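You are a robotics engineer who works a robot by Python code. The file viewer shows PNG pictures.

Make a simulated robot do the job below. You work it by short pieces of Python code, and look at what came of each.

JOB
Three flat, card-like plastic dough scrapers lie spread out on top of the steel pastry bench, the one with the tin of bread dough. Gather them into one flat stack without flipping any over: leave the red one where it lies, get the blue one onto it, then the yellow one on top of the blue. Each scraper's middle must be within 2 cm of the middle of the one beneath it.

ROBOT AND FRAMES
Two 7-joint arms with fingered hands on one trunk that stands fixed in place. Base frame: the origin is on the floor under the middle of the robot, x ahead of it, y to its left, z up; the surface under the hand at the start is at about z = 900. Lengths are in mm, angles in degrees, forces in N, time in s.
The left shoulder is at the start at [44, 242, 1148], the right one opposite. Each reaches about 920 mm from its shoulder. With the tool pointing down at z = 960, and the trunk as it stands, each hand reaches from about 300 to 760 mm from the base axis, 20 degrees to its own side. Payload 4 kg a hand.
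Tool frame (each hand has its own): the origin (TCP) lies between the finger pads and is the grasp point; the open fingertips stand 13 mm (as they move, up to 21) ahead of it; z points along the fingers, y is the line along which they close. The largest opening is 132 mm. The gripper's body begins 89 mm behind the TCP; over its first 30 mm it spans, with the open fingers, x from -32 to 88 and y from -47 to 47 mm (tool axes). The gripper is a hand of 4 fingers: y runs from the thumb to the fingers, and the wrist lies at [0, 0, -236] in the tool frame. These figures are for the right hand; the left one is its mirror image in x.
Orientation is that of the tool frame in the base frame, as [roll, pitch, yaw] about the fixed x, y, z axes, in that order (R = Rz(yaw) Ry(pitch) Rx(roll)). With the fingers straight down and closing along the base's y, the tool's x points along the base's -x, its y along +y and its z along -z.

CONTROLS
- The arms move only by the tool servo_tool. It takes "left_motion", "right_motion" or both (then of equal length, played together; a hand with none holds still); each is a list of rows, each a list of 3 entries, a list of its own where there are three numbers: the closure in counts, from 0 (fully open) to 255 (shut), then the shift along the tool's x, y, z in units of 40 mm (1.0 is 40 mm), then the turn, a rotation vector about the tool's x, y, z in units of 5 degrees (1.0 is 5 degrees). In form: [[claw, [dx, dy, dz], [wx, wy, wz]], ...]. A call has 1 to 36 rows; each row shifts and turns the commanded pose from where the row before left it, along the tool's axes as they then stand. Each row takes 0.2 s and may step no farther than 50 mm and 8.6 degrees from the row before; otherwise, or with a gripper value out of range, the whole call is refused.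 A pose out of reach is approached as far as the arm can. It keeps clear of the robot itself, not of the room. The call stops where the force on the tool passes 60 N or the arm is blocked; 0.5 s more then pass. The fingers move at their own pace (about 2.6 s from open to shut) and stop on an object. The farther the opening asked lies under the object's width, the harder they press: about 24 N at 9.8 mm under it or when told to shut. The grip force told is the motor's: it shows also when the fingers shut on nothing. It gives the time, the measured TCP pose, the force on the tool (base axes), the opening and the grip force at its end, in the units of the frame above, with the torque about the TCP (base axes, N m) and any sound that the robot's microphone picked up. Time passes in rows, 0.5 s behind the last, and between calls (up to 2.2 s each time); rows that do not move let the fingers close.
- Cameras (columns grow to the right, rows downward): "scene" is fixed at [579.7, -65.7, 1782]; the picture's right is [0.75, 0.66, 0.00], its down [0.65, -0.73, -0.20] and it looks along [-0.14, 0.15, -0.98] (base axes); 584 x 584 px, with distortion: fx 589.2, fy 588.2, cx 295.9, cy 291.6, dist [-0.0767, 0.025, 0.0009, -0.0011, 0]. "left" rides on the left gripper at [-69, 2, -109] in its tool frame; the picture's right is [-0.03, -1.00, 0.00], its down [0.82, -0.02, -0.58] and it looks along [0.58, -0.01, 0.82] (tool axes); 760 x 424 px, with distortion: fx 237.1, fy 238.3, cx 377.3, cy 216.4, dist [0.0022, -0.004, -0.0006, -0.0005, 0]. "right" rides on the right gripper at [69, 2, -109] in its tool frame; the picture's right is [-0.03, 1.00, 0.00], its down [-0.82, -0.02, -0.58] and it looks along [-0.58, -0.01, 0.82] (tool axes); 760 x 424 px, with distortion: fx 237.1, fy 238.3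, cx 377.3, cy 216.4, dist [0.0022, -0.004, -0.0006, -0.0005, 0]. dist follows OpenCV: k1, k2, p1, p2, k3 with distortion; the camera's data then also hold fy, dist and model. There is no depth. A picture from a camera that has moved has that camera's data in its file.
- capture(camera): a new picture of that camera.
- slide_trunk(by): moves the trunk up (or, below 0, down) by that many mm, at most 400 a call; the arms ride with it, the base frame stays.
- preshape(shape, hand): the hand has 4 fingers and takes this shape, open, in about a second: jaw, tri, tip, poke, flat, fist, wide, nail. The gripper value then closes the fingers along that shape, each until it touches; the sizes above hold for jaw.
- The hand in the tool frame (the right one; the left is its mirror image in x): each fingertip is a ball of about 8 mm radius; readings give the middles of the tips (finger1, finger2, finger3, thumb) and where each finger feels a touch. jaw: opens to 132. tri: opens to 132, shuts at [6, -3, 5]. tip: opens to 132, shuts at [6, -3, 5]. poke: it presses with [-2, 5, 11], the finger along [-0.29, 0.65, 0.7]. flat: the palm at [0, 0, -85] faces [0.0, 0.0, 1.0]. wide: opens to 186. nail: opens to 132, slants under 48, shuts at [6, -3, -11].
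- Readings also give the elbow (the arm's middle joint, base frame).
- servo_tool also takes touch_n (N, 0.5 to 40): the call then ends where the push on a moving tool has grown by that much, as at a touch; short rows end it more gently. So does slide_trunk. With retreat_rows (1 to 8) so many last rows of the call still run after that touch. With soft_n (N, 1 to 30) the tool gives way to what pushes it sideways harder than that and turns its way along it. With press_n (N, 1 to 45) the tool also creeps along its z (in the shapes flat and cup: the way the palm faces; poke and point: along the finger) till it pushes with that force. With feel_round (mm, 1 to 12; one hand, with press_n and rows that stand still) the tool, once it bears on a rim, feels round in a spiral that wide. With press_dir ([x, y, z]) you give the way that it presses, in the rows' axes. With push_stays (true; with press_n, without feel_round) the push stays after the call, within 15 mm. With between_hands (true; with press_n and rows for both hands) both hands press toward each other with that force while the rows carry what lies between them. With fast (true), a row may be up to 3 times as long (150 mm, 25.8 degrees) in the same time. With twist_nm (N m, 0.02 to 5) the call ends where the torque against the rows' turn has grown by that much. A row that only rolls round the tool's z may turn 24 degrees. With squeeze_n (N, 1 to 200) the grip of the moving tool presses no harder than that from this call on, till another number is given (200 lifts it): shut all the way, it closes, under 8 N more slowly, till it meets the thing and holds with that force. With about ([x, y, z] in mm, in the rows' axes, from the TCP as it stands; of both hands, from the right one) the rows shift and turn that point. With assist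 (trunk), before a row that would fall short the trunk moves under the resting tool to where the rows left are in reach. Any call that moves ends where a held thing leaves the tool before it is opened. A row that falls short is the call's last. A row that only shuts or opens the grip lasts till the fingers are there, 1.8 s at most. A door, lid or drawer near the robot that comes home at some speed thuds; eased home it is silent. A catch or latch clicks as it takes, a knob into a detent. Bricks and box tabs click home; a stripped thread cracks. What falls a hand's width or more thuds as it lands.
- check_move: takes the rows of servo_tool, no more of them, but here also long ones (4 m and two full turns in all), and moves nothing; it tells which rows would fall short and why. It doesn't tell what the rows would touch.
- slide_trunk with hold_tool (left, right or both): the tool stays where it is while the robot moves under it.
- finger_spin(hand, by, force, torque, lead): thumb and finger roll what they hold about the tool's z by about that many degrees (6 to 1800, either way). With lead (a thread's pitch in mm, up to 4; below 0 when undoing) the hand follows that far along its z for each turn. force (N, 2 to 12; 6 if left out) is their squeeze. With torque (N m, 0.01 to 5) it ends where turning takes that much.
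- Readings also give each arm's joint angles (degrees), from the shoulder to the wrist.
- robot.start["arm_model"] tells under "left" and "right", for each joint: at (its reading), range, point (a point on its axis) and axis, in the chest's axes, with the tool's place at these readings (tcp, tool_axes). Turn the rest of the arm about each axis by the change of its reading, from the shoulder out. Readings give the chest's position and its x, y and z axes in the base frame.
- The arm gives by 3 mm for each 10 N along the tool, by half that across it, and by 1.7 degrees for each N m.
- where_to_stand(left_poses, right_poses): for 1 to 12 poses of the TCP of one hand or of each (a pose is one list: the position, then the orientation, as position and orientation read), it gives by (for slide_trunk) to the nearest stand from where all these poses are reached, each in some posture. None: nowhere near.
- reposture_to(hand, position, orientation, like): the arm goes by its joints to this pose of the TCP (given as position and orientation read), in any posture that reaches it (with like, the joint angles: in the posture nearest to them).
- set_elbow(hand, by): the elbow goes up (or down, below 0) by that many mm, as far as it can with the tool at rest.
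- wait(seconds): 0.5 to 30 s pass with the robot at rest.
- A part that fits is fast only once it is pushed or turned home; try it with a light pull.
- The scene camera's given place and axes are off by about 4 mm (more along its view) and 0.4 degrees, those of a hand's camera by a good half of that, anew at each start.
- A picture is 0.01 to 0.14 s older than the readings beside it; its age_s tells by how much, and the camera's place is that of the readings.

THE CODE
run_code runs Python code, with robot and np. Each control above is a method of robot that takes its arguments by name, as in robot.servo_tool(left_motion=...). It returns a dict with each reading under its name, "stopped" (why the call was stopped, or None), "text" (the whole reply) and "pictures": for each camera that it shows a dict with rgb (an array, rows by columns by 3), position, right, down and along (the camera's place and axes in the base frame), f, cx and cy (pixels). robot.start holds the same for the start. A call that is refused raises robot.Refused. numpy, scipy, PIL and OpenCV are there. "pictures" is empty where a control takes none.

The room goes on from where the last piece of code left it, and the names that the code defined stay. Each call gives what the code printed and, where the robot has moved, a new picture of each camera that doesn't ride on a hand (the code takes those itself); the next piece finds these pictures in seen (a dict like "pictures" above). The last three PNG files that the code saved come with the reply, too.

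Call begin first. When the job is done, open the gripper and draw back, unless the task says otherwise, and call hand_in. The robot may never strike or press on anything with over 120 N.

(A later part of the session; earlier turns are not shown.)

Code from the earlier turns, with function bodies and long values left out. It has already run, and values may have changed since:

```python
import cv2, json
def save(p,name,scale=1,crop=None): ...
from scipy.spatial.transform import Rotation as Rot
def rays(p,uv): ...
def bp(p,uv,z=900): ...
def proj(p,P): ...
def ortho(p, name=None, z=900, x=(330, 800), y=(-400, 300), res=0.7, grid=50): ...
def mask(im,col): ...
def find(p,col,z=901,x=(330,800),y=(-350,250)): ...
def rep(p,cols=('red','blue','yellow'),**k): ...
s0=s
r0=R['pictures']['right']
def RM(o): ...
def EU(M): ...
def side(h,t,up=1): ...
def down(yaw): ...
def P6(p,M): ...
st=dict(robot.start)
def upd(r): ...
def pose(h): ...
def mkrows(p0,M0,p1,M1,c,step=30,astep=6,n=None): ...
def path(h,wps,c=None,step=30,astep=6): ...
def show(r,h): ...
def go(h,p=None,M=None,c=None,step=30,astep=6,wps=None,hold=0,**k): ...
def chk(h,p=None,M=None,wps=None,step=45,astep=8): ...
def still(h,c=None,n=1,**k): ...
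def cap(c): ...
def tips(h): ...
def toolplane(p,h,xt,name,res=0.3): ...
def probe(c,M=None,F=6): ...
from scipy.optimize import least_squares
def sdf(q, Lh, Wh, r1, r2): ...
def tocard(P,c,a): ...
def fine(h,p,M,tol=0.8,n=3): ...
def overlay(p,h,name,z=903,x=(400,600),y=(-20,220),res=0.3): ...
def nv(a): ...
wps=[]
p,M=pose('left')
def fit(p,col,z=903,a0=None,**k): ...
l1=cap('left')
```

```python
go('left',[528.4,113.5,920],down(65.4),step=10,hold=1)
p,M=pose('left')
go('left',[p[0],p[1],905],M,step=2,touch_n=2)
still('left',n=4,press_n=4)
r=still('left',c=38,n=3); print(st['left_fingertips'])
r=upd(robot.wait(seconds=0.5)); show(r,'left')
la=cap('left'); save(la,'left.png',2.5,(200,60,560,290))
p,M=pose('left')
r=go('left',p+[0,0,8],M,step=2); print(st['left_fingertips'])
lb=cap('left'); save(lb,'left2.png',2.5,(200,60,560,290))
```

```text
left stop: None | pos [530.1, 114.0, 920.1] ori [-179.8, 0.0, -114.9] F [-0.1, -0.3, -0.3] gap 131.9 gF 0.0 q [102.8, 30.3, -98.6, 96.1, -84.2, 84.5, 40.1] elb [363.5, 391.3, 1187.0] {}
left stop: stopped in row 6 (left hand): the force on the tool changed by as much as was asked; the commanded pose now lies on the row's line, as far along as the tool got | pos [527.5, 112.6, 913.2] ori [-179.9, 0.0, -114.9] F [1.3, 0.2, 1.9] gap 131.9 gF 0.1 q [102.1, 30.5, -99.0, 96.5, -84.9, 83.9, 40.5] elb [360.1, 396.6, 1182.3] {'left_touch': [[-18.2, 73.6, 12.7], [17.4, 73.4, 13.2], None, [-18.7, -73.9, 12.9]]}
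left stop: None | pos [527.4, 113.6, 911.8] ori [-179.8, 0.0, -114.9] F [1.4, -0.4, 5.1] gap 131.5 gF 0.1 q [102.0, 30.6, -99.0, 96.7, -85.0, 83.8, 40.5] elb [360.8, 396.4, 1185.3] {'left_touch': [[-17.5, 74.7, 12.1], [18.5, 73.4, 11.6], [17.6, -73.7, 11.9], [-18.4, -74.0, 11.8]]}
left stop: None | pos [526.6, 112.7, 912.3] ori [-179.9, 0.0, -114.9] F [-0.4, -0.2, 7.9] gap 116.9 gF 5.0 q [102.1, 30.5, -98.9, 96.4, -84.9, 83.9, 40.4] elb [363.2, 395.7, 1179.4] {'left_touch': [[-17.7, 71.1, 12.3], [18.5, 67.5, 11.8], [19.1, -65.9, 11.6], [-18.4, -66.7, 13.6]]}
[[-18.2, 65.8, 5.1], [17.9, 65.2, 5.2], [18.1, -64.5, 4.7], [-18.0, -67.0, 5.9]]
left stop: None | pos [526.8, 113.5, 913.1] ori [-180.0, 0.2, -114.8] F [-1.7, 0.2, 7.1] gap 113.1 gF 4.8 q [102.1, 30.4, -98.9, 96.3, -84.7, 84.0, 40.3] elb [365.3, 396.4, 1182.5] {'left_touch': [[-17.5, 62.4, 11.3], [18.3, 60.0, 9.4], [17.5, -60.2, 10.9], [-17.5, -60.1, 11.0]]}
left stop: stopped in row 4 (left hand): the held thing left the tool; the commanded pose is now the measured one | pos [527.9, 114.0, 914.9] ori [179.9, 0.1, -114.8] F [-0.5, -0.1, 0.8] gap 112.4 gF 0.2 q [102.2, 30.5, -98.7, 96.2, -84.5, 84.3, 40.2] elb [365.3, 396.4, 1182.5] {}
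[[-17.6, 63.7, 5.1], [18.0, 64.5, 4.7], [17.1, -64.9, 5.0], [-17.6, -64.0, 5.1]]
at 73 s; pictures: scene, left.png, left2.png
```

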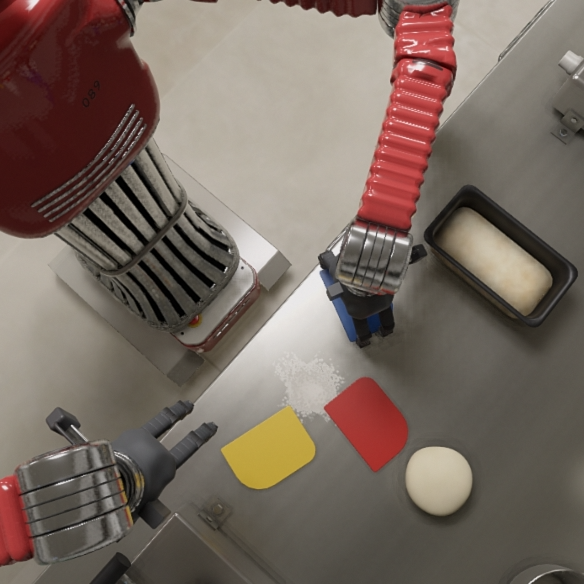

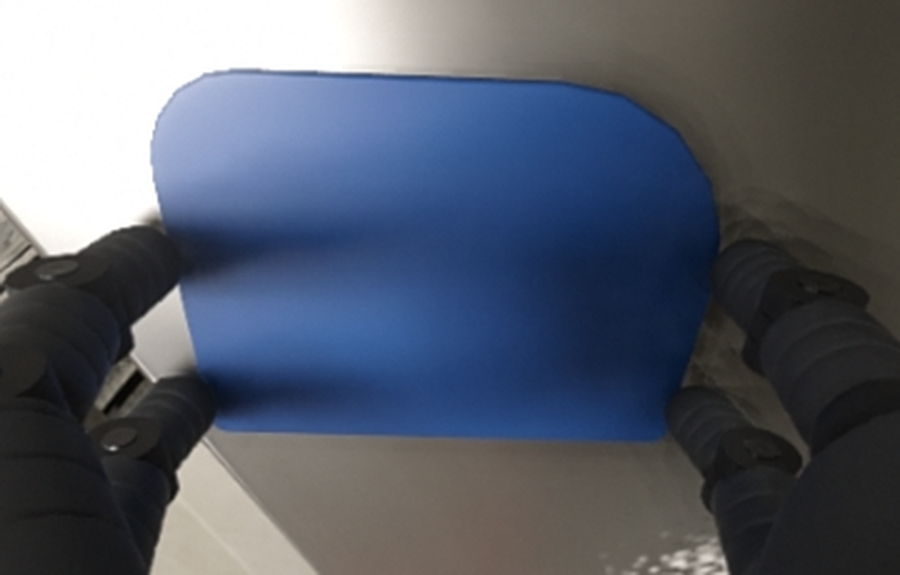

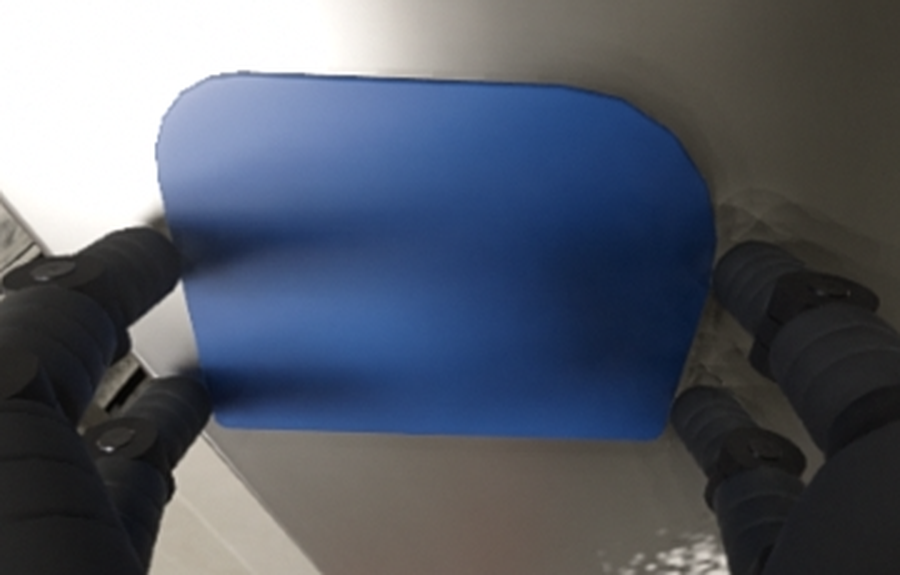

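```python
still('left',c=0,n=2)
p,M=pose('left'); go('left',p+[0,0,40],M,step=10)
chk('right',[390,-120,1030],down(0))
go('right',[390,-120,1030],down(0),hold=1)
r1=cap('right'); save(r1,'right.png',1.8)
sc=cap('scene'); save(sc,'scene.png',4,(260,150,440,330))
```

```text
left stop: None | pos [527.9, 113.8, 915.0] ori [179.9, 0.1, -114.8] F [-0.9, -0.4, -1.0] gap 130.7 gF 0.1 q [102.2, 30.5, -98.7, 96.2, -84.5, 84.3, 40.2] elb [365.3, 396.4, 1182.5] {}
left stop: None | pos [528.0, 112.7, 955.2] ori [179.9, 0.1, -114.8] F [-0.6, -0.3, 0.2] gap 130.7 gF 0.0 q [105.2, 30.3, -96.5, 95.4, -81.5, 87.9, 39.6] elb [359.1, 393.9, 1199.2] {}
every row is in reach
right fingertips at the last pose, as now bent (base frame): [[369.0, -47.0, 1025.0], [405.0, -47.0, 1025.0], [405.0, -195.0, 1025.0], [369.0, -195.0, 1025.0]]
right stop: None | pos [389.1, -117.1, 1032.0] ori [179.9, -0.1, 180.0] F [0.1, -0.6, 0.5] gap 131.9 gF 0.1 q [106.4, 38.1, -81.7, 121.8, 105.9, -98.1, -4.5] elb [334.0, -437.7, 1214.0] {}
at 78 s; pictures: scene, right.png, scene.png
```

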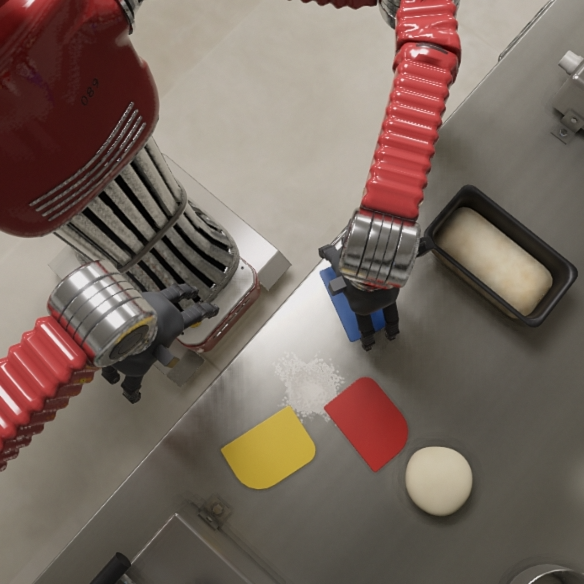

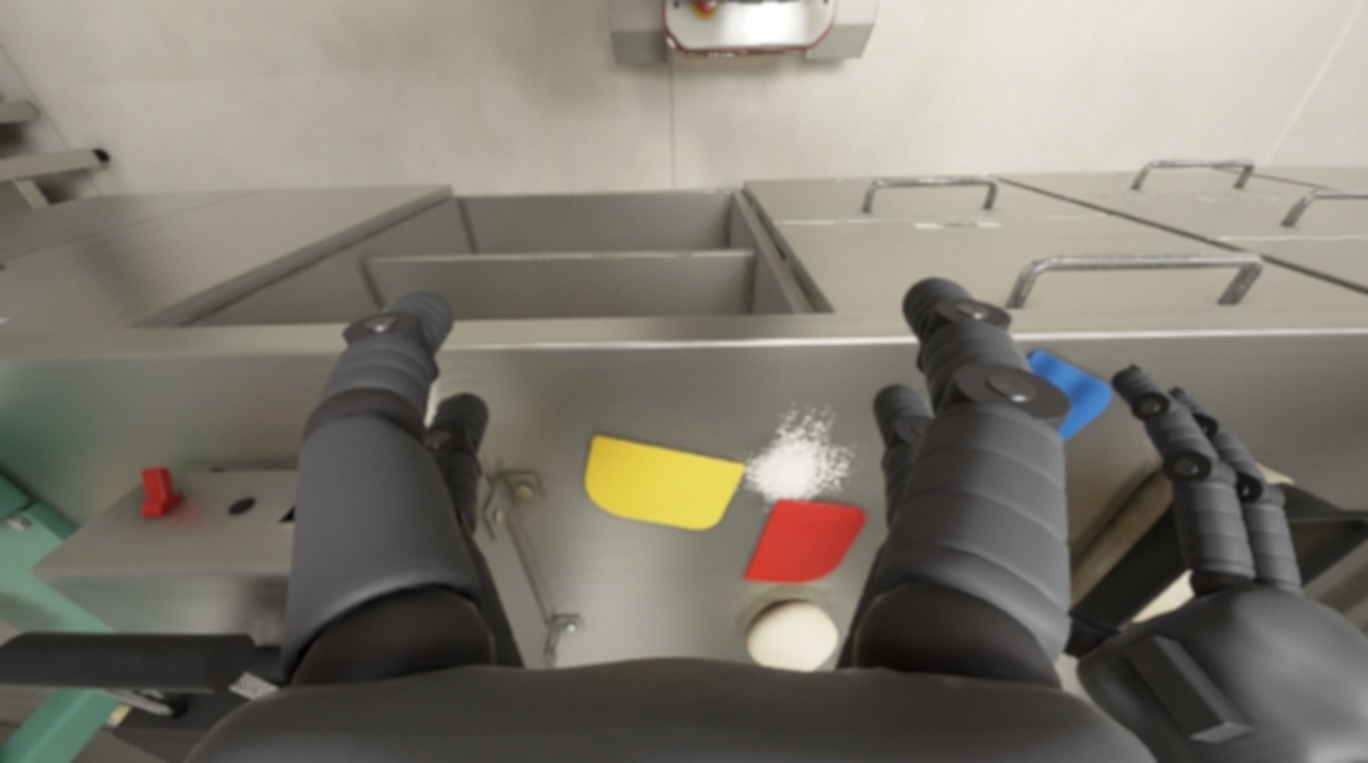

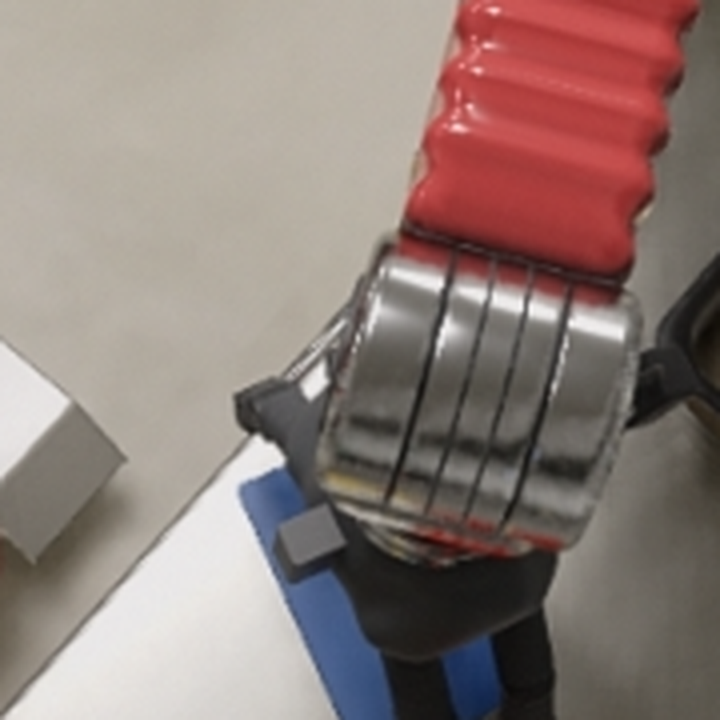

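```python
def tri(obs):
    A=np.zeros((3,3));b=np.zeros(3)
    for p,uv in obs:
        d=rays(p,[uv])[0]; d/=np.linalg.norm(d); Q=np.eye(3)-np.outer(d,d); A+=Q;b+=Q@p['position']
    X=np.linalg.solve(A,b); return X.round(1),[np.round(proj(p,X)[0]-uv,1).tolist() for p,uv in obs]
print('handle corner',tri([(r1,np.array([1040,265])/1.8),(r0,np.array([977,80])/1.5)]))
print('edge',bp(r1,np.array([[600,344],[800,342],[1150,335]])/1.8,900))
d=rays(r1,np.array([[700,317]])/1.8)[0]; print('lower edge of top',r1['position']+d*(456-r1['position'][0])/d[0])
print('dough',tri([(r1,np.array([793,637])/1.8),(s0,np.array([439,481]))]))
```

```text
handle corner (array([443.6, 165.3, 808.3]), [[-0.8, -0.4], [1.0, 0.2]])
edge [[ 454.61421965 -170.7419193   900.        ]
 [ 456.64331342  -42.66092054  900.        ]
 [ 457.72403339  180.13987306  900.        ]]
lower edge of top [ 456.         -105.04882362  861.54234374]
dough (array([794.2,  -5.9, 923.9]), [[1.8, -0.1], [-1.1, 2.2]])
at 78 s; pictures: none, as the robot has not moved
```

```python
l1=cap('left'); b=fit(l1,'blue',a0=65)
c0=b[:2]; a=b[2]
q=c0-11*nv(a)
go('left',[q[0],q[1],920],down(a),step=10,hold=1)
p,M=pose('left')
go('left',[p[0],p[1],905],M,step=2,touch_n=2)
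still('left',n=3,press_n=2)
still('left',c=29,n=2)
p,M=pose('left')
u=nv(a+90)
dist=(c0[0]-485)/-u[0]
print(dist)
r=go('left',p+np.r_[u*dist,0],M,step=3,press_n=2.5)
l1=cap('left'); b=fit(l1,'blue',a0=65); overlay(l1,'left','ol.png',x=(390,590),y=(20,260))
```

```text
blue centre/angle [532.9 122.8  64.3] inliers 0.68 area 8834
left stop: None | pos [527.2, 113.3, 921.5] ori [179.7, 0.0, -115.8] F [-0.5, 0.1, 0.6] gap 130.7 gF 0.0 q [101.8, 30.3, -98.1, 95.7, -84.5, 84.9, 38.9] elb [363.2, 394.9, 1186.1] {}
left stop: stopped in row 7 (left hand): the force on the tool changed by as much as was asked; the commanded pose now lies on the row's line, as far along as the tool got | pos [526.8, 113.3, 912.2] ori [180.0, 0.0, -115.8] F [0.5, 0.0, 0.9] gap 130.7 gF 0.1 q [101.0, 30.4, -98.4, 96.0, -85.3, 84.2, 39.2] elb [357.7, 392.0, 1181.5] {'left_touch': [None, None, [18.1, -75.0, 12.7], None]}
left stop: None | pos [527.0, 112.8, 911.8] ori [180.0, 0.0, -115.8] F [-0.2, 0.7, 2.4] gap 130.7 gF 0.1 q [101.0, 30.3, -98.4, 95.9, -85.4, 84.2, 39.2] elb [362.7, 395.7, 1177.8] {'left_touch': [None, [18.8, 74.0, 12.6], [17.6, -73.7, 12.6], [-18.1, -74.1, 11.9]]}
left stop: None | pos [528.1, 112.1, 913.4] ori [180.0, -0.1, -115.8] F [-0.4, -0.2, 6.4] gap 120.1 gF 5.1 q [101.1, 30.2, -98.3, 95.8, -85.2, 84.3, 39.1] elb [362.7, 395.7, 1177.8] {'left_touch': [[-18.1, 59.3, 10.9], [18.2, 64.9, 13.2], [18.4, -62.5, 12.1], [-18.2, -60.2, 11.3]]}
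53.138128700503785
left stop: None | pos [480.1, 134.3, 912.3] ori [-179.8, -0.2, -115.7] F [1.2, -1.3, 2.0] gap 115.9 gF 0.3 q [101.5, 37.3, -98.5, 108.5, -86.7, 83.9, 44.8] elb [342.1, 432.7, 1181.9] {'left_touch': [[-18.1, 58.2, 8.6], None, [17.6, -66.7, 10.7], [-17.6, -61.8, 11.0]]}
blue centre/angle [487.9 146.1  64. ] inliers 0.44 area 6748
at 86 s; pictures: scene, ol.png
```

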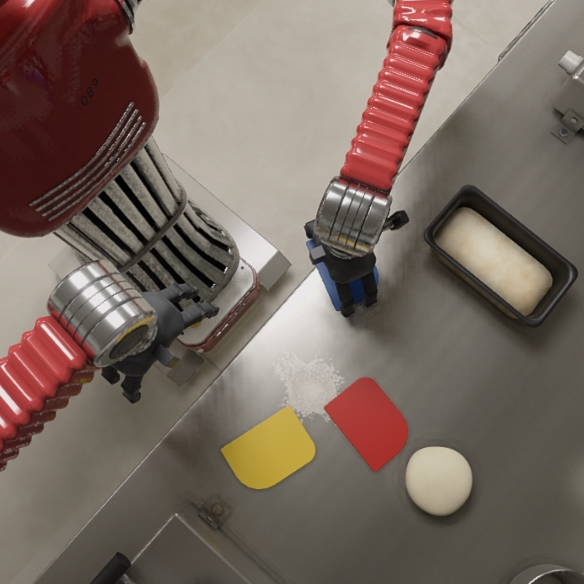

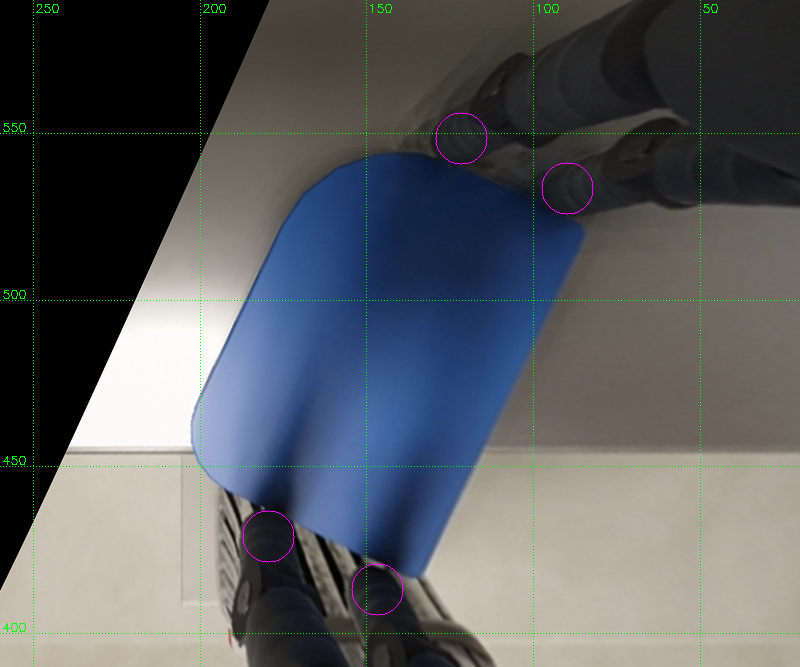

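```python
p,M=pose('left')
r=go('left',p+np.r_[u*12,0],M,step=2,press_n=2.5)
p,M=pose('left')
still('left',c=0,n=2)
go('left',p+[0,0,15],M,step=4)
go('left',p+[0,0,50],M,step=12,hold=1)
def mask(im,col):
    h=cv2.cvtColor(im,cv2.COLOR_RGB2HSV).astype(int)
    H,S,V=h[...,0],h[...,1],h[...,2]
    if col=='red': m=((H<8)|(H>170))&(S>120)&(V>60)
    if col=='blue': m=(H>98)&(H<122)&(S>45)&(V>45)&(im[...,2].astype(int)-im[...,0]>28)
    if col=='yellow': m=(H>19)&(H<34)&(S>120)&(V>80)
    return m.astype(np.uint8)
l1=cap('left'); b=fit(l1,'blue',a0=65); overlay(l1,'left','ol.png',x=(390,590),y=(20,260))
```

```text
left stop: None | pos [468.5, 140.7, 911.7] ori [-179.7, -0.2, -115.7] F [1.4, -0.8, 1.7] gap 117.2 gF 0.5 q [101.6, 39.0, -98.5, 111.2, -87.0, 83.8, 45.9] elb [334.7, 440.5, 1182.6] {'left_touch': [[-18.6, 58.5, 8.8], None, [18.4, -72.2, 11.7], [-17.6, -61.8, 10.1]]}
left stop: None | pos [468.2, 140.6, 911.9] ori [-179.9, -0.2, -115.7] F [-0.6, -0.7, 1.1] gap 131.8 gF 0.1 q [101.6, 38.9, -98.5, 111.1, -86.9, 84.0, 45.9] elb [336.1, 441.8, 1182.0] {'left_touch': [None, None, [17.1, -75.8, 11.1], None]}
left stop: None | pos [469.0, 141.1, 926.3] ori [-180.0, -0.1, -115.9] F [0.0, 0.0, -0.7] gap 131.5 gF 0.1 q [102.7, 38.8, -97.5, 110.7, -85.3, 85.4, 45.6] elb [334.3, 437.6, 1189.2] {}
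left stop: None | pos [468.2, 140.9, 960.8] ori [-179.5, -0.2, -115.7] F [-1.1, 0.5, 0.1] gap 131.5 gF 0.0 q [105.4, 39.2, -95.1, 111.0, -82.1, 88.0, 45.5] elb [331.5, 444.3, 1203.2] {}
blue centre/angle [476.3 150.9  64.4] inliers 1.0 area 9380
at 92 s; pictures: scene, ol.png
```

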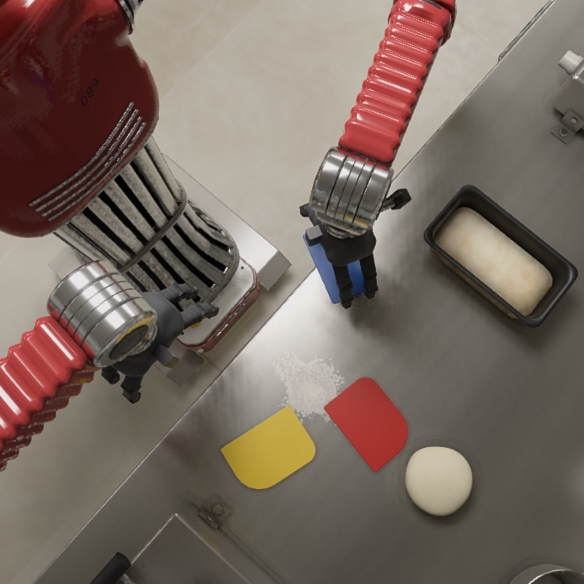

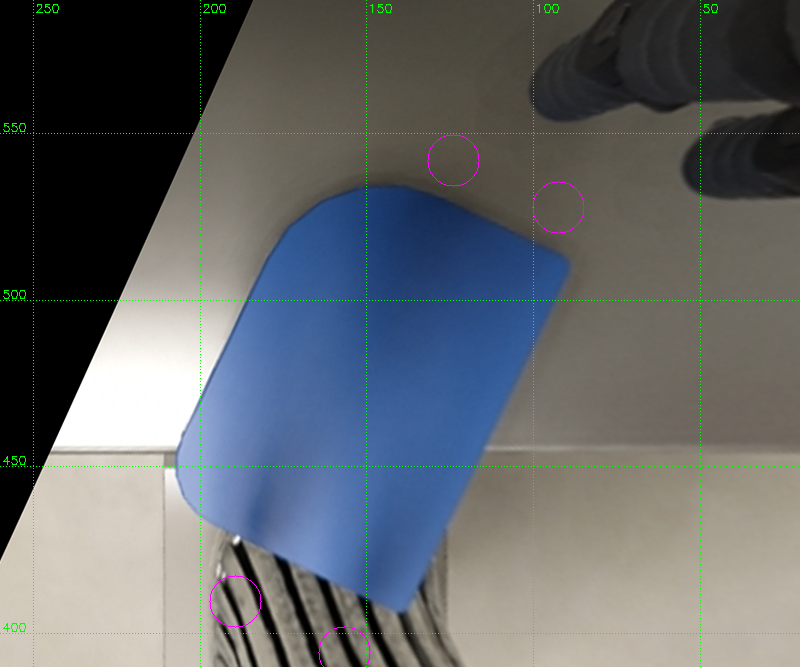

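```python
hb=b[2]-90; Mg=side(hb,0,-1)
Pg=np.r_[b[:2]+48.5*nv(b[2]+90)-6*nv(b[2]),901.5]; print(Pg,hb)
back=np.r_[nv(b[2]+90),0]
w1=[(Pg+back*45+[0,0,90],None),(Pg+back*50+[0,0,70],side(hb,45,-1)),(Pg+back*50+[0,0,20],Mg),(Pg+back*50,Mg),(Pg,Mg)]
chk('left',wps=w1)
w2=w1+[(Pg+[0,0,60],Mg),([520,90,1000],side(-20,20,-1)),([620,2,990],side(-10,35,-1)),([620,2,930],side(-10,35,-1))]
chk('left',wps=w2,step=100,astep=20)
```

```text
[429.97049046 166.48316949 901.5       ] -25.63654252539672
left hand would fall short: row 7, 8, 9, 10, 11, 12, 13, 14, 15, 16 (row 7: joint 4 at its end (1 is at the shoulder); short by 4.0 mm and 7.0 degrees; another posture of the arm reaches the last pose; with assist the robot looks for a place from which the rows are in reach)
left fingertips at the last pose, as now bent (base frame): [[442.0, 181.0, 828.0], [427.0, 148.0, 828.0], [426.0, 148.0, 976.0], [442.0, 181.0, 976.0]]
left hand would fall short: row 3, 4, 5, 6, 7, 8, 9, 10, 11, 12 (row 3: joint 4 at its end (1 is at the shoulder); short by 5.0 mm and 9.0 degrees; another posture of the arm reaches the last pose; with assist the robot looks for a place from which the rows are in reach)
left fingertips at the last pose, as now bent (base frame): [[585.0, 27.0, 868.0], [580.0, -9.0, 867.0], [663.0, -23.0, 989.0], [669.0, 12.0, 989.0]]
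at 92 s; pictures: scene
```

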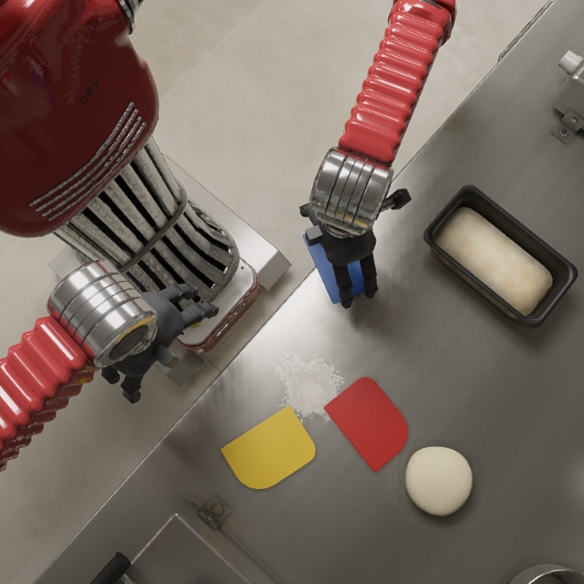

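```python
r=upd(robot.slide_trunk(by=130)); show(r,'left'); show(r,'right'); print(st['chest position'],st['chest axes'])
still('left',c=195,n=1)
w1=[(Pg+back*30+[0,0,120],None),(Pg+back*45+[0,0,60],side(hb,45,-1)),(Pg+back*45+[0,0,10],Mg),(Pg+back*45,Mg),(Pg,Mg)]
chk('left',wps=w1)
w2=w1+[(Pg+[0,0,60],Mg),([520,90,1000],side(-20,20,-1)),([620,2,990],side(-10,35,-1)),([620,2,930],side(-10,35,-1))]
chk('left',wps=w2,step=100,astep=20)
```

```text
left stop: None | pos [468.0, 140.2, 1090.7] ori [-179.3, -0.1, -115.5] F [-0.1, -0.8, 0.0] gap 131.5 gF 0.0 q [88.3, 37.6, -78.7, 107.7, -89.9, 99.1, 44.3] elb [322.2, 435.8, 1273.4] {}
right stop: None | pos [389.7, -118.7, 1159.5] ori [179.9, -0.1, 180.0] F [0.0, 0.3, 0.4] gap 131.9 gF 0.0 q [88.6, 34.5, -66.4, 119.0, 99.0, -110.3, -4.4] elb [335.3, -419.2, 1281.5] {}
[7.6, 0.2, 1282.2] [[0.9997, 0.0, -0.0258], [0.0, 1.0, 0.0], [0.0258, 0.0, 0.9997]]
left stop: None | pos [467.9, 140.3, 1091.2] ori [-179.3, 0.0, -115.5] F [0.1, 0.0, -0.7] gap 32.2 gF 0.0 q [88.3, 37.6, -78.7, 107.7, -89.9, 99.1, 44.3] elb [322.2, 435.8, 1273.4] {}
left hand would fall short: row 8, 9, 10, 11, 12, 13, 14, 15, 16 (row 8: joint 4 at its end (1 is at the shoulder); short by 5.0 mm and 4.0 degrees; another posture of the arm reaches the last pose; with assist the robot looks for a place from which the rows are in reach)
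left fingertips at the last pose, as now bent (base frame): [[441.0, 181.0, 879.0], [426.0, 149.0, 879.0], [426.0, 149.0, 925.0], [442.0, 181.0, 926.0]]
left hand would fall short: row 5, 6, 7, 13, 14, 15, 16 (row 5: joint 4 at its end (1 is at the shoulder); short by 15.0 mm and 10.0 degrees; another posture of the arm reaches the last pose; with assist the robot looks for a place from which the rows are in reach)
left fingertips at the last pose, as now bent (base frame): [[613.0, 22.0, 909.0], [607.0, -14.0, 909.0], [633.0, -18.0, 946.0], [640.0, 17.0, 947.0]]
at 97 s; pictures: scene
```

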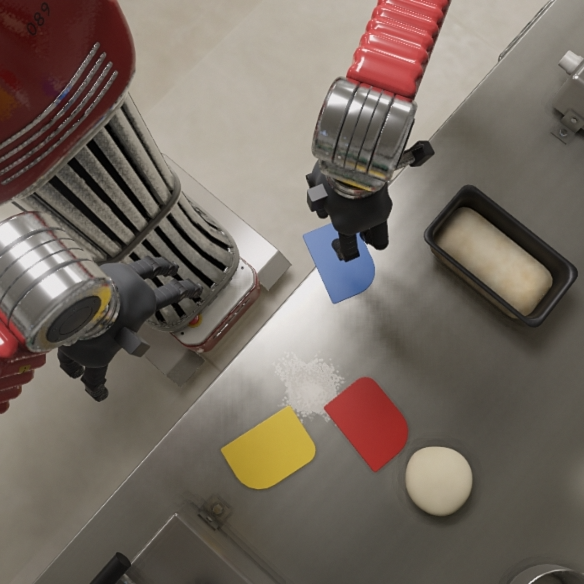

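```python
AM=robot.start['arm_model']
def FK(h,q,chest=None):
    m=AM[h]; C=np.array(st['chest position'] if chest is None else chest[0],float); A=np.array(st['chest axes'] if chest is None else chest[1]).T
    Rm=np.eye(3); t=np.zeros(3); pts=[]
    for i in range(7):
        pt=np.array(m['point'][i]); ax=np.array(m['axis'][i]); ax=ax/np.linalg.norm(ax)
        pts.append(A@(Rm@pt+t)+C)
        Ri=Rot.from_rotvec(ax*np.radians(q[i]-m['at'][i])).as_matrix()
        t=Rm@(pt-Ri@pt)+t; Rm=Rm@Ri
    return A@(Rm@np.array(m['tcp'])+t)+C, A@Rm@np.array(m['tool_axes']).T, np.array(pts)
p,M,pts=FK('left',st['left_joint angles']); print(p,EU(M),pts.round())
def IK(h,P,M,q0,chest=None,w=0.02):
    rg=np.array(AM[h]['range'])
    def f(q):
        p,N,_=FK(h,q,chest); return np.r_[p-P,300*Rot.from_matrix(N.T@M).as_rotvec(),w*(q-q0)]
    o=least_squares(f,np.clip(q0,rg[:,0]+.1,rg[:,1]-.1),bounds=(rg[:,0],rg[:,1]))
    return o.x,np.linalg.norm(o.fun[:6])
rng=np.random.default_rng(0)
def sols(h,P,M,n=14):
    rg=np.array(AM[h]['range']); out=[]
    for i in range(n):
        q,e=IK(h,np.array(P,float),M,rng.uniform(rg[:,0]*.7,rg[:,1]*.7))
        if e<1: out.append((np.min(np.minimum(q-rg[:,0],rg[:,1]-q)),q))
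    for m,q in sorted(out,key=lambda v:-v[0])[:6]: print(round(m),q.round(),'elbow',FK(h,q)[2][3].round())
for up in(-1,1):
    print('up',up); sols('left',Pg,side(hb,0,up)); print(); sols('left',[620,2,930],side(-10,35,up))
```

```text
[ 466.3826565   141.21037179 1092.14884218] [-1.79281641e+02 -1.32420942e-01 -1.15537049e+02] [[  26.  171. 1283.]
 [  26.  243. 1283.]
 [ 110.  307. 1279.]
 [ 324.  434. 1273.]
 [ 389.  348. 1291.]
 [ 464.  143. 1328.]
 [ 464.  142. 1273.]]
up -1
31 [ -25.   15.   -7.  113.  -58.   15. -112.] elbow [-99. 331. 963.]
31 [ 24.  57. -86. 113. -85. -52. -52.] elbow [ 114.  522. 1083.]
31 [ 26.  57. -88. 113. -84. -53. -52.] elbow [ 119.  522. 1085.]
31 [ 19.  56. -79. 113. -86. -49. -53.] elbow [  99.  521. 1075.]
31 [ 10.  55. -68. 113. -89. -43. -53.] elbow [  72.  516. 1061.]
31 [ -6.  48. -46. 113. -98. -31. -52.] elbow [  15.  492. 1031.]

34 [  34.   11.  -51.   96.   -6.  -67. -133.] elbow [230. 287. 996.]
10 [  18.   -8.  -26.   96.  -16.  -62. -162.] elbow [154. 178. 959.]
2 [ 16. -14. -21.  96. 162.  60.  11.] elbow [140. 148. 961.]
0 [  85.   16. -118.   96. -164.   62.  107.] elbow [ 369.  314. 1228.]
0 [  85.   16. -118.   96. -164.   62.  107.] elbow [ 369.  314. 1228.]
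0 [  85.   16. -118.   96. -164.   62.  107.] elbow [ 369.  314. 1228.]
up 1
31 [-24.  23. -13. 113. -20.   9.  34.] elbow [-85. 374. 973.]
31 [  8.  54. -65. 113.  90.  42. -53.] elbow [  65.  514. 1058.]
31 [-21.  30. -20. 113.  34.  10. -16.] elbow [-67. 411. 985.]
31 [-24.  21. -11. 113. -36.  10.  48.] elbow [-90. 361. 970.]
31 [ -8.  47. -43. 113.  80.  29. -51.] elbow [   6.  487. 1026.]
31 [-25.  11.  -4. 113. -66.  18.  74.] elbow [-103.  311.  960.]

44 [ 60.  21. -87.  96.   7. -67.  79.] elbow [ 319.  341. 1109.]
44 [ 60.  21. -86.  96.   6. -67.  79.] elbow [ 318.  341. 1108.]
44 [ 69.  21. -97.  96.  10. -65.  88.] elbow [ 339.  340. 1148.]
43 [  73.   20. -103.   96.   12.  -65.   93.] elbow [ 349.  336. 1170.]
40 [ 42.  17. -63.  96.  -1. -68.  59.] elbow [ 264.  317. 1031.]
39 [ 41.  16. -62.  96.  -2. -67.  57.] elbow [ 260.  314. 1026.]
at 97 s; pictures: none, as the robot has not moved
```

```python
chk('right',[480,-280,1170],down(0))
go('right',[480,-280,1170],down(0))
Pi=[570,110,1080]; Mi=side(hb,20,1)
q,e=IK('left',np.array(Pi,float),Mi,np.array([55,35,-90,110,-30,-60,110.])); print(q.round(),e,FK('left',q)[2].round())
r=upd(robot.reposture_to(hand='left',position=Pi,orientation=EU(Mi).tolist(),like=q.tolist())); show(r,'left')
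Mg=side(hb,0,1)
w1=[(Pg+back*35+[0,0,65],Mg),(Pg+back*40,Mg),(Pg,Mg)]
chk('left',wps=w1)
w2=w1+[(Pg+[0,0,60],Mg),([520,90,1000],side(-20,20,1)),([620,2,990],side(-10,35,1)),([620,2,930],side(-10,35,1))]
chk('left',wps=w2,step=60,astep=10)
```

```text
every row is in reach
right fingertips at the last pose, as now bent (base frame): [[462.0, -206.0, 1165.0], [498.0, -206.0, 1165.0], [498.0, -354.0, 1166.0], [462.0, -354.0, 1166.0]]
right stop: None | pos [479.9, -280.2, 1170.9] ori [179.8, -0.2, -179.9] F [-0.2, -0.6, 0.3] gap 131.9 gF 0.1 q [98.0, 53.0, -79.0, 103.1, 98.0, -104.9, -38.6] elb [259.3, -508.6, 1320.0] {}
[ 78.  53. -98. 125.   0. -48.  86.] 0.009979792204574824 [[  26.  170. 1288.]
 [  26.  242. 1288.]
 [  88.  327. 1273.]
 [ 256.  506. 1228.]
 [ 311.  417. 1200.]
 [ 370.  206. 1161.]
 [ 416.  184. 1142.]]
left stop: None | pos [570.7, 109.9, 1080.1] ori [110.1, 0.0, 64.5] F [-0.6, 0.1, 0.9] gap 32.1 gF 0.0 q [73.8, 53.4, -92.5, 125.8, 2.0, -48.3, 81.7] elb [249.4, 509.2, 1209.2] {}
every row is in reach
left fingertips at the last pose, as now bent (base frame): [[426.0, 148.0, 924.0], [442.0, 181.0, 924.0], [442.0, 181.0, 878.0], [426.0, 148.0, 877.0]]
every row is in reach
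left fingertips at the last pose, as now bent (base frame): [[633.0, -19.0, 946.0], [640.0, 17.0, 946.0], [614.0, 21.0, 908.0], [607.0, -14.0, 907.0]]
at 103 s; pictures: scene
```

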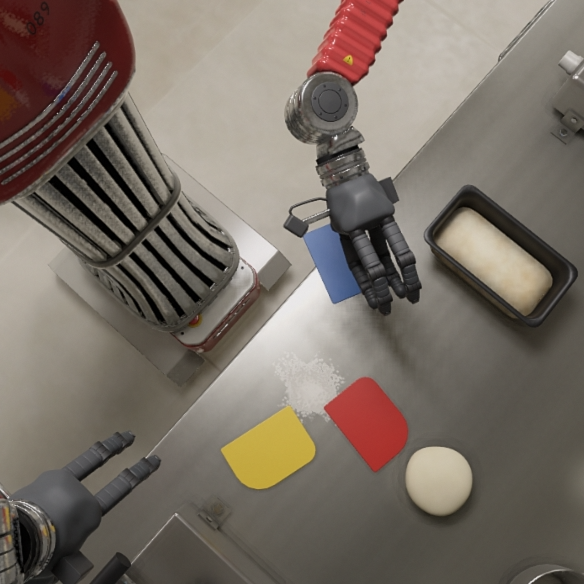

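```python
go('left',wps=[(Pg+back*40+[0,0,70],Mg)],step=20)
go('left',Pg+back*40,Mg,step=12,hold=1)
l1=cap('left'); save(l1,'left.png',1.5); print(tips('left'))
sc=cap('scene'); ortho(sc,'os.png',z=903,x=(330,600),y=(20,300),res=0.4); fit(sc,'blue',a0=65)
```

```text
left stop: None | pos [391.2, 182.5, 971.7] ori [90.2, -0.2, 64.0] F [-0.5, 0.3, -0.6] gap 32.1 gF 0.0 q [33.6, 67.7, -96.7, 129.2, -79.4, -57.2, 121.9] elb [108.7, 557.4, 1142.5] {}
left stop: None | pos [394.5, 185.9, 899.5] ori [89.6, 0.0, 64.6] F [-0.3, -0.3, 0.0] gap 32.1 gF 0.0 q [30.2, 60.4, -98.6, 115.0, -86.8, -61.0, 130.5] elb [118.4, 537.7, 1108.7] {}
[[392.  167.8 922.5]
 [406.2 200.3 922.5]
 [406.6 200.5 876.2]
 [391.6 168.5 875.9]]
blue centre/angle [477.  158.   64.7] inliers 1.0 area 9531
at 107 s; pictures: scene, left.png, os.png
```

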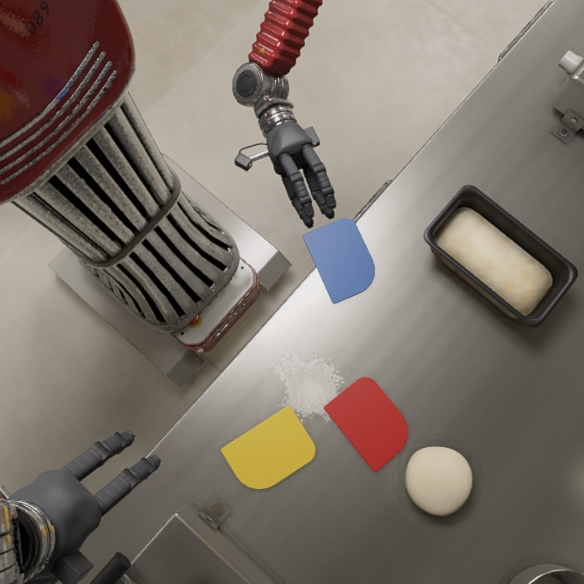

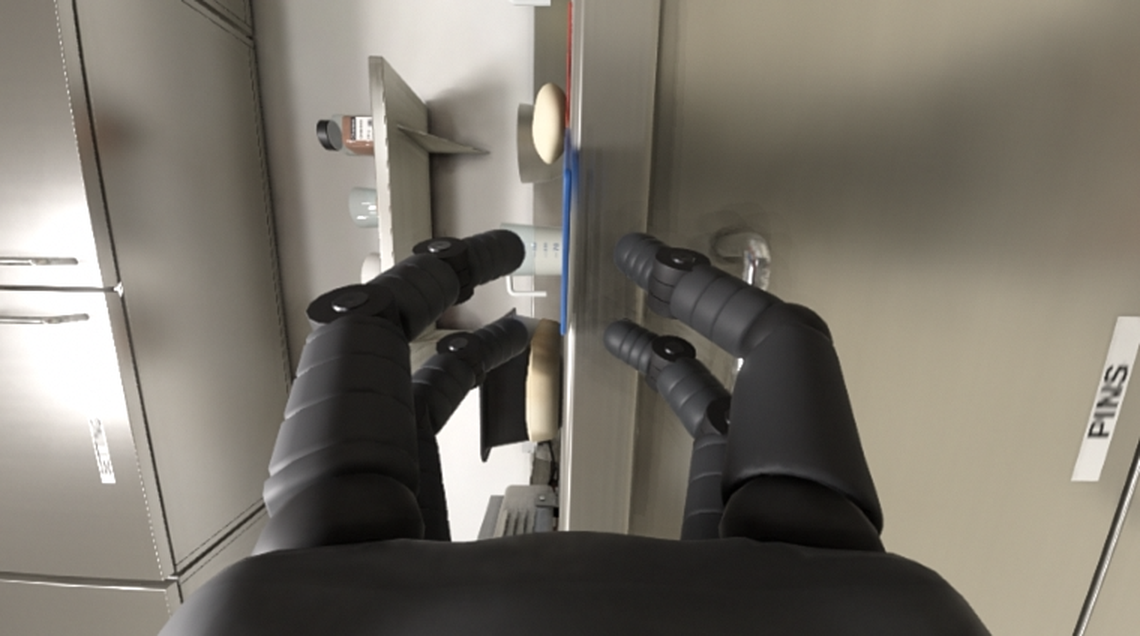

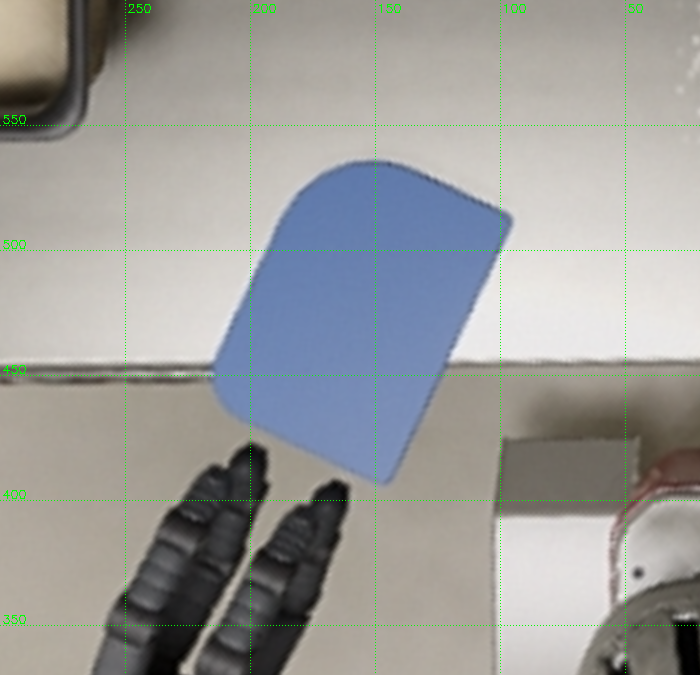

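```python
go('left',Pg+[0,0,-0.5],Mg,step=4,touch_n=3)
r=upd(robot.wait(seconds=0.5)); show(r,'left'); print(tips('left'))
l1=cap('left'); save(l1,'left.png',3,(250,60,510,290))
```

```text
left stop: stopped in row 11 (left hand): the force on the tool changed by as much as was asked; the commanded pose now lies on the row's line, as far along as the tool got | pos [427.9, 167.1, 902.4] ori [90.4, 0.3, 64.6] F [-1.9, 0.1, 0.8] gap 32.1 gF 0.1 q [32.4, 57.2, -95.9, 113.6, -81.6, -57.2, 128.1] elb [134.1, 523.5, 1098.9] {'left_touch': [None, None, [22.5, -21.6, 13.4], None]}
left stop: None | pos [427.7, 167.2, 902.5] ori [90.3, 0.4, 64.6] F [-3.4, 0.0, 0.3] gap 31.8 gF 0.1 q [32.3, 57.2, -95.9, 113.6, -81.6, -57.2, 128.0] elb [134.1, 523.5, 1098.9] {'left_touch': [None, None, [23.2, -22.2, 14.4], None]}
[[425.5 149.2 925.6]
 [439.8 181.6 925.3]
 [439.5 181.8 879. ]
 [424.5 149.7 879. ]]
at 111 s; pictures: scene, left.png
```

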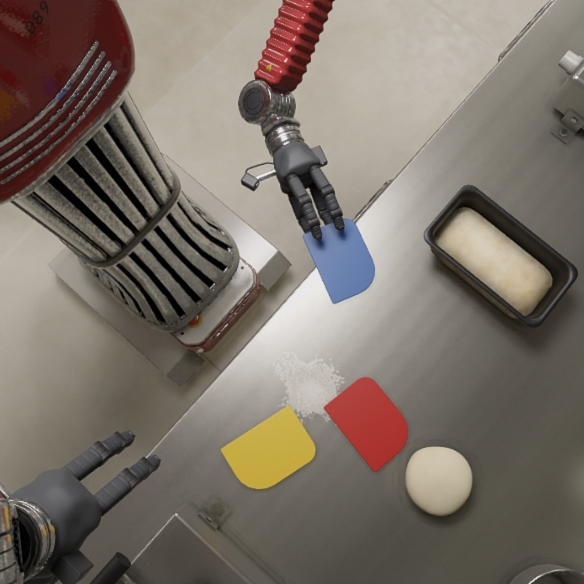

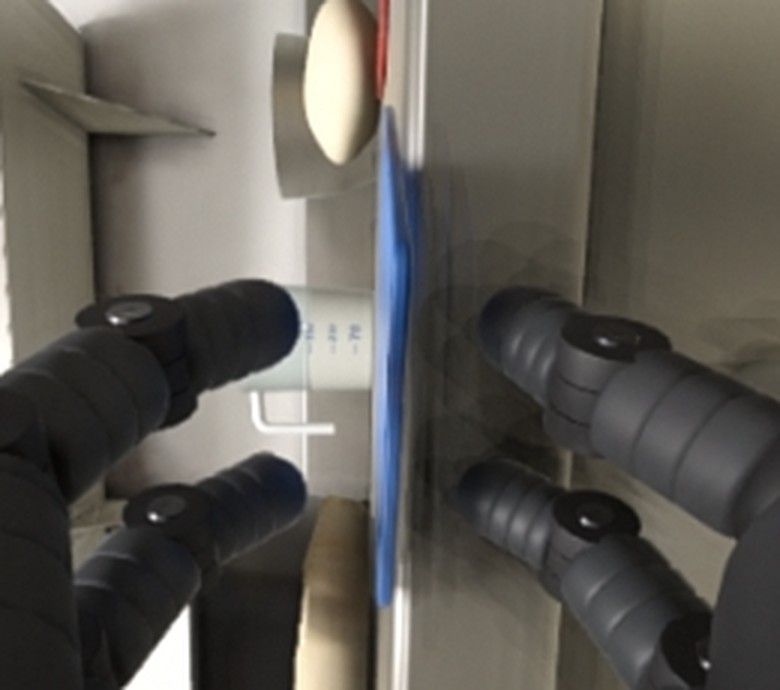

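```python
p,M=pose('left')
go('left',p+back*3+[0,0,-0.7],M,step=2,hold=1)
r=still('left',c=255,n=3,squeeze_n=14); print(st['left_fingertips'],tips('left'))
r=upd(robot.wait(seconds=0.5)); show(r,'left')
l1=cap('left'); save(l1,'left.png',3,(250,60,510,290))
```

```text
left stop: None | pos [425.8, 168.4, 901.6] ori [90.3, 0.2, 64.5] F [0.9, 0.5, 1.3] gap 32.2 gF 0.0 q [32.1, 57.3, -95.9, 113.4, -82.1, -57.3, 128.5] elb [134.2, 527.1, 1098.2] {}
left stop: None | pos [426.0, 168.4, 901.7] ori [90.3, 0.2, 64.5] F [-0.1, -0.5, -0.5] gap 0.4 gF 14.1 q [32.2, 57.4, -95.9, 113.4, -82.1, -57.3, 128.5] elb [134.2, 527.1, 1098.2] {'left_touch': [[-18.2, 1.6, 3.6], [18.4, 3.0, 5.4], [18.0, -0.2, 4.9], [-19.4, -1.0, 4.6]]}
[[-17.8, 6.7, 3.9], [18.3, 8.0, 4.9], [18.0, -5.4, 4.4], [-18.2, -5.8, 4.1]] [[421.9 150.7 908.4]
 [438.4 182.8 909.6]
 [437.7 182.7 896.2]
 [421.8 150.2 895.9]]
left stop: None | pos [426.0, 168.4, 901.7] ori [90.3, 0.2, 64.5] F [0.5, 0.9, 0.5] gap 0.4 gF 14.2 q [32.2, 57.3, -95.9, 113.4, -82.1, -57.3, 128.5] elb [134.2, 527.1, 1098.2] {'left_touch': [[-18.1, 1.6, 3.8], [19.3, 3.3, 5.0], [18.5, 0.3, 5.0], [-19.2, -0.9, 3.8]]}
at 115 s; pictures: scene, left.png
```

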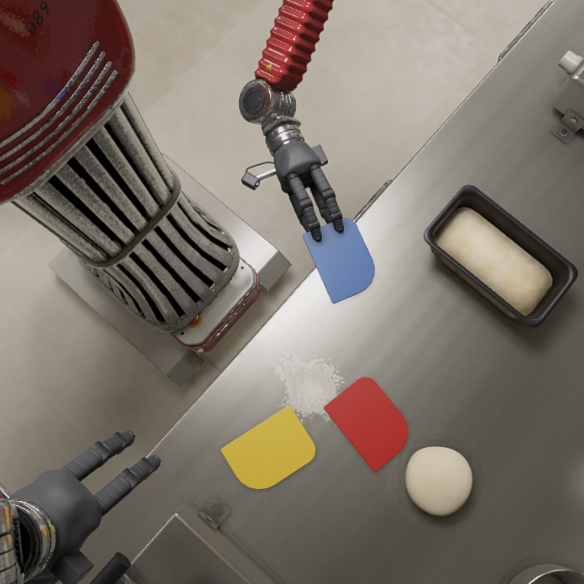

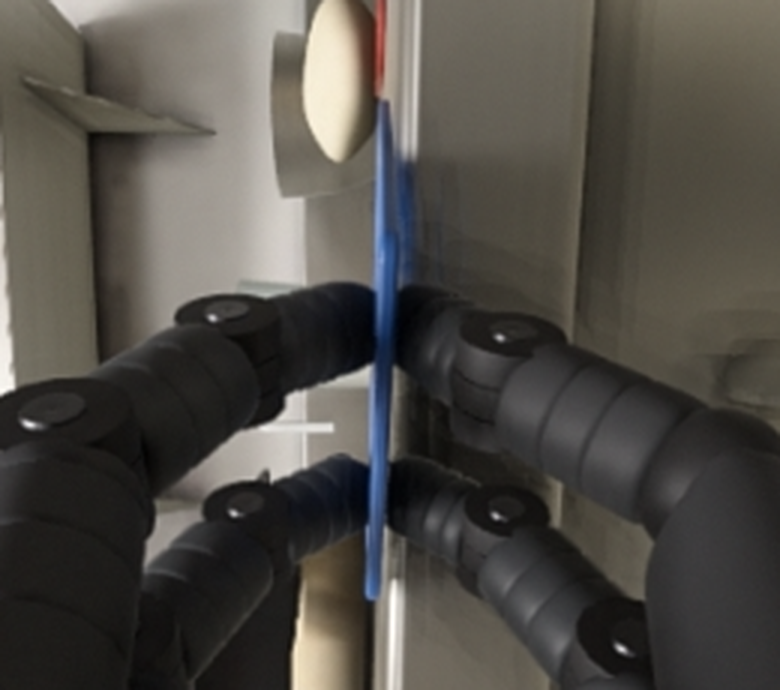

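```python
p,M=pose('left')
go('left',p+back*2+[0,0,25],M,step=4,hold=2)
r=upd(robot.wait(seconds=1)); show(r,'left')
l1=cap('left'); save(l1,'left.png',3,(250,60,510,290))
sc=cap('scene'); zz=pose('left')[0][2]+1.5; ortho(sc,'os.png',z=zz,x=(330,600),y=(20,300),res=0.4); fit(sc,'blue',z=zz,a0=65)
```

```text
left stop: None | pos [424.8, 169.1, 925.4] ori [90.3, 0.2, 64.5] F [-0.1, -0.3, 0.3] gap 0.4 gF 14.0 q [32.7, 59.9, -94.9, 118.3, -79.7, -56.3, 125.5] elb [132.9, 533.0, 1111.3] {'left_touch': [[-17.8, 1.7, 4.3], [18.4, 2.4, 4.6], [17.7, -0.5, 5.6], [-18.9, -1.2, 4.3]]}
left stop: None | pos [424.9, 169.1, 925.1] ori [90.3, 0.2, 64.5] F [0.3, -0.6, -0.5] gap 0.4 gF 14.0 q [32.7, 59.9, -94.9, 118.3, -79.8, -56.3, 125.5] elb [132.9, 533.0, 1111.3] {'left_touch': [[-17.8, 2.1, 4.4], [18.7, 2.4, 5.3], [18.6, -0.2, 5.1], [-18.4, -1.5, 4.0]]}
blue centre/angle [475.4 158.3  64. ] inliers 0.79 area 9044
at 118 s; pictures: scene, left.png, os.png
```

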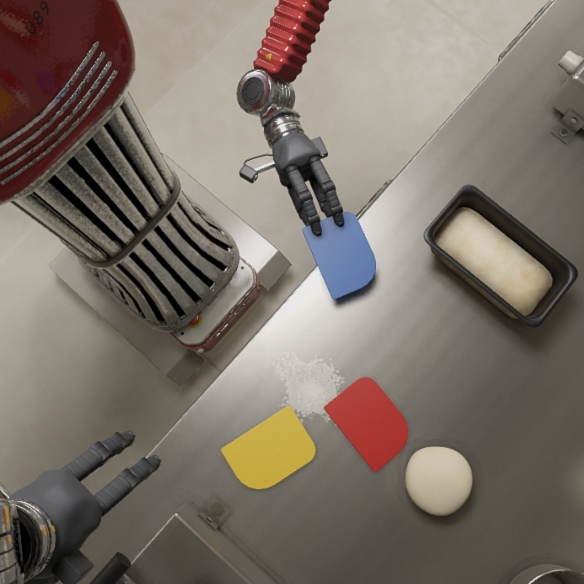

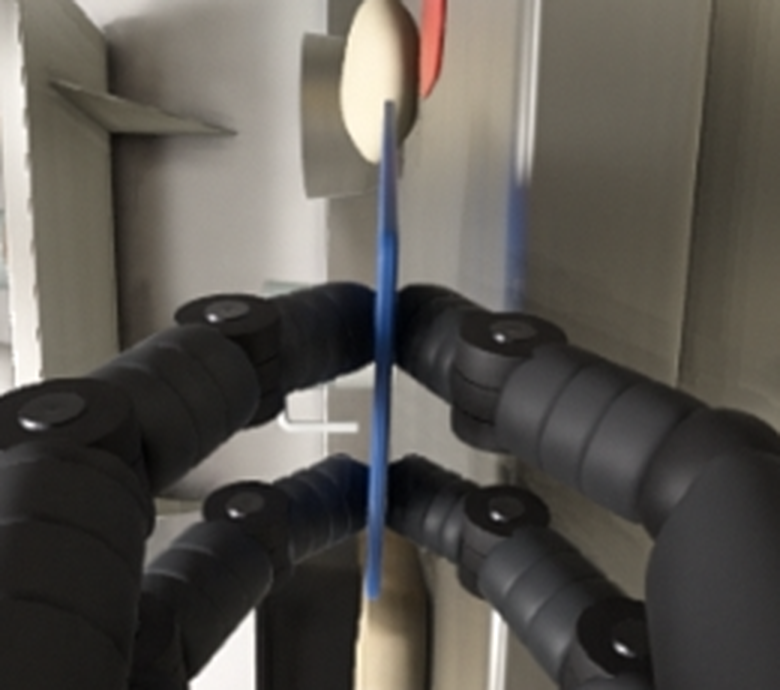

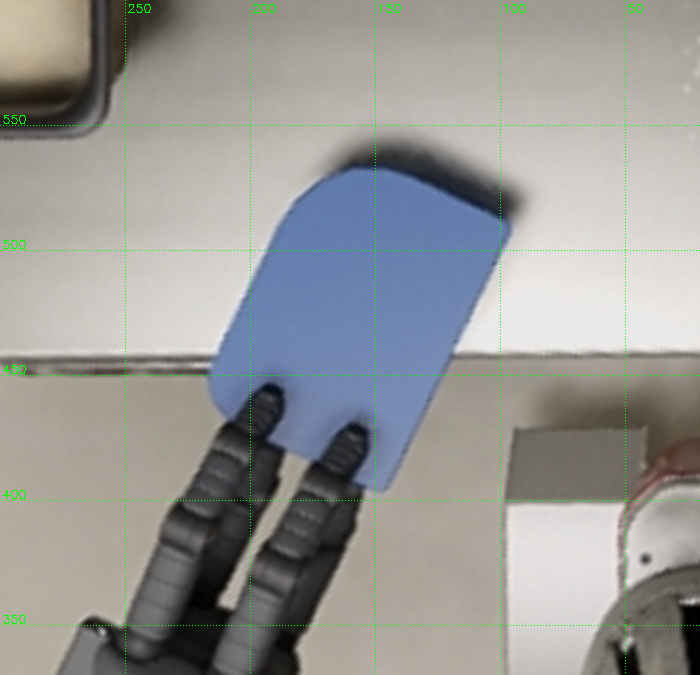

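```python
r=upd(robot.preshape(shape='poke',hand='right')); show(r,'right'); print(st['right_fingertips'],st['right_shape'])
r2=cap('right'); save(r2,'right.png',1.5)
sc=cap('scene'); save(sc,'scene.png',3,(0,384,300,584))
print('machine corner',tri([(r0,np.array([503,288])/1.5),(s0,np.array([176,514]))]))
```

```text
right stop: None | pos [479.8, -280.0, 1170.8] ori [179.9, -0.1, 180.0] F [-0.7, 0.6, -0.2] gap 0.1 gF 0.0 q [99.6, 53.1, -80.9, 103.1, 98.6, -104.1, -38.6] elb [258.8, -507.3, 1323.3] {'left_touch': [[-18.0, 1.7, 4.3], [18.8, 2.3, 4.9], [18.0, 0.1, 5.5], [-19.2, -1.6, 3.4]]}
[[17.8, 9.9, -29.5], [-17.6, 9.1, -29.7], [-18.7, -8.5, -30.6], [2.4, 4.6, 6.1]] poke
machine corner (array([ 549.3, -265.8,  995. ]), [[3.1, -0.6], [-1.7, 2.1]])
at 119 s; pictures: scene, right.png, scene.png
```

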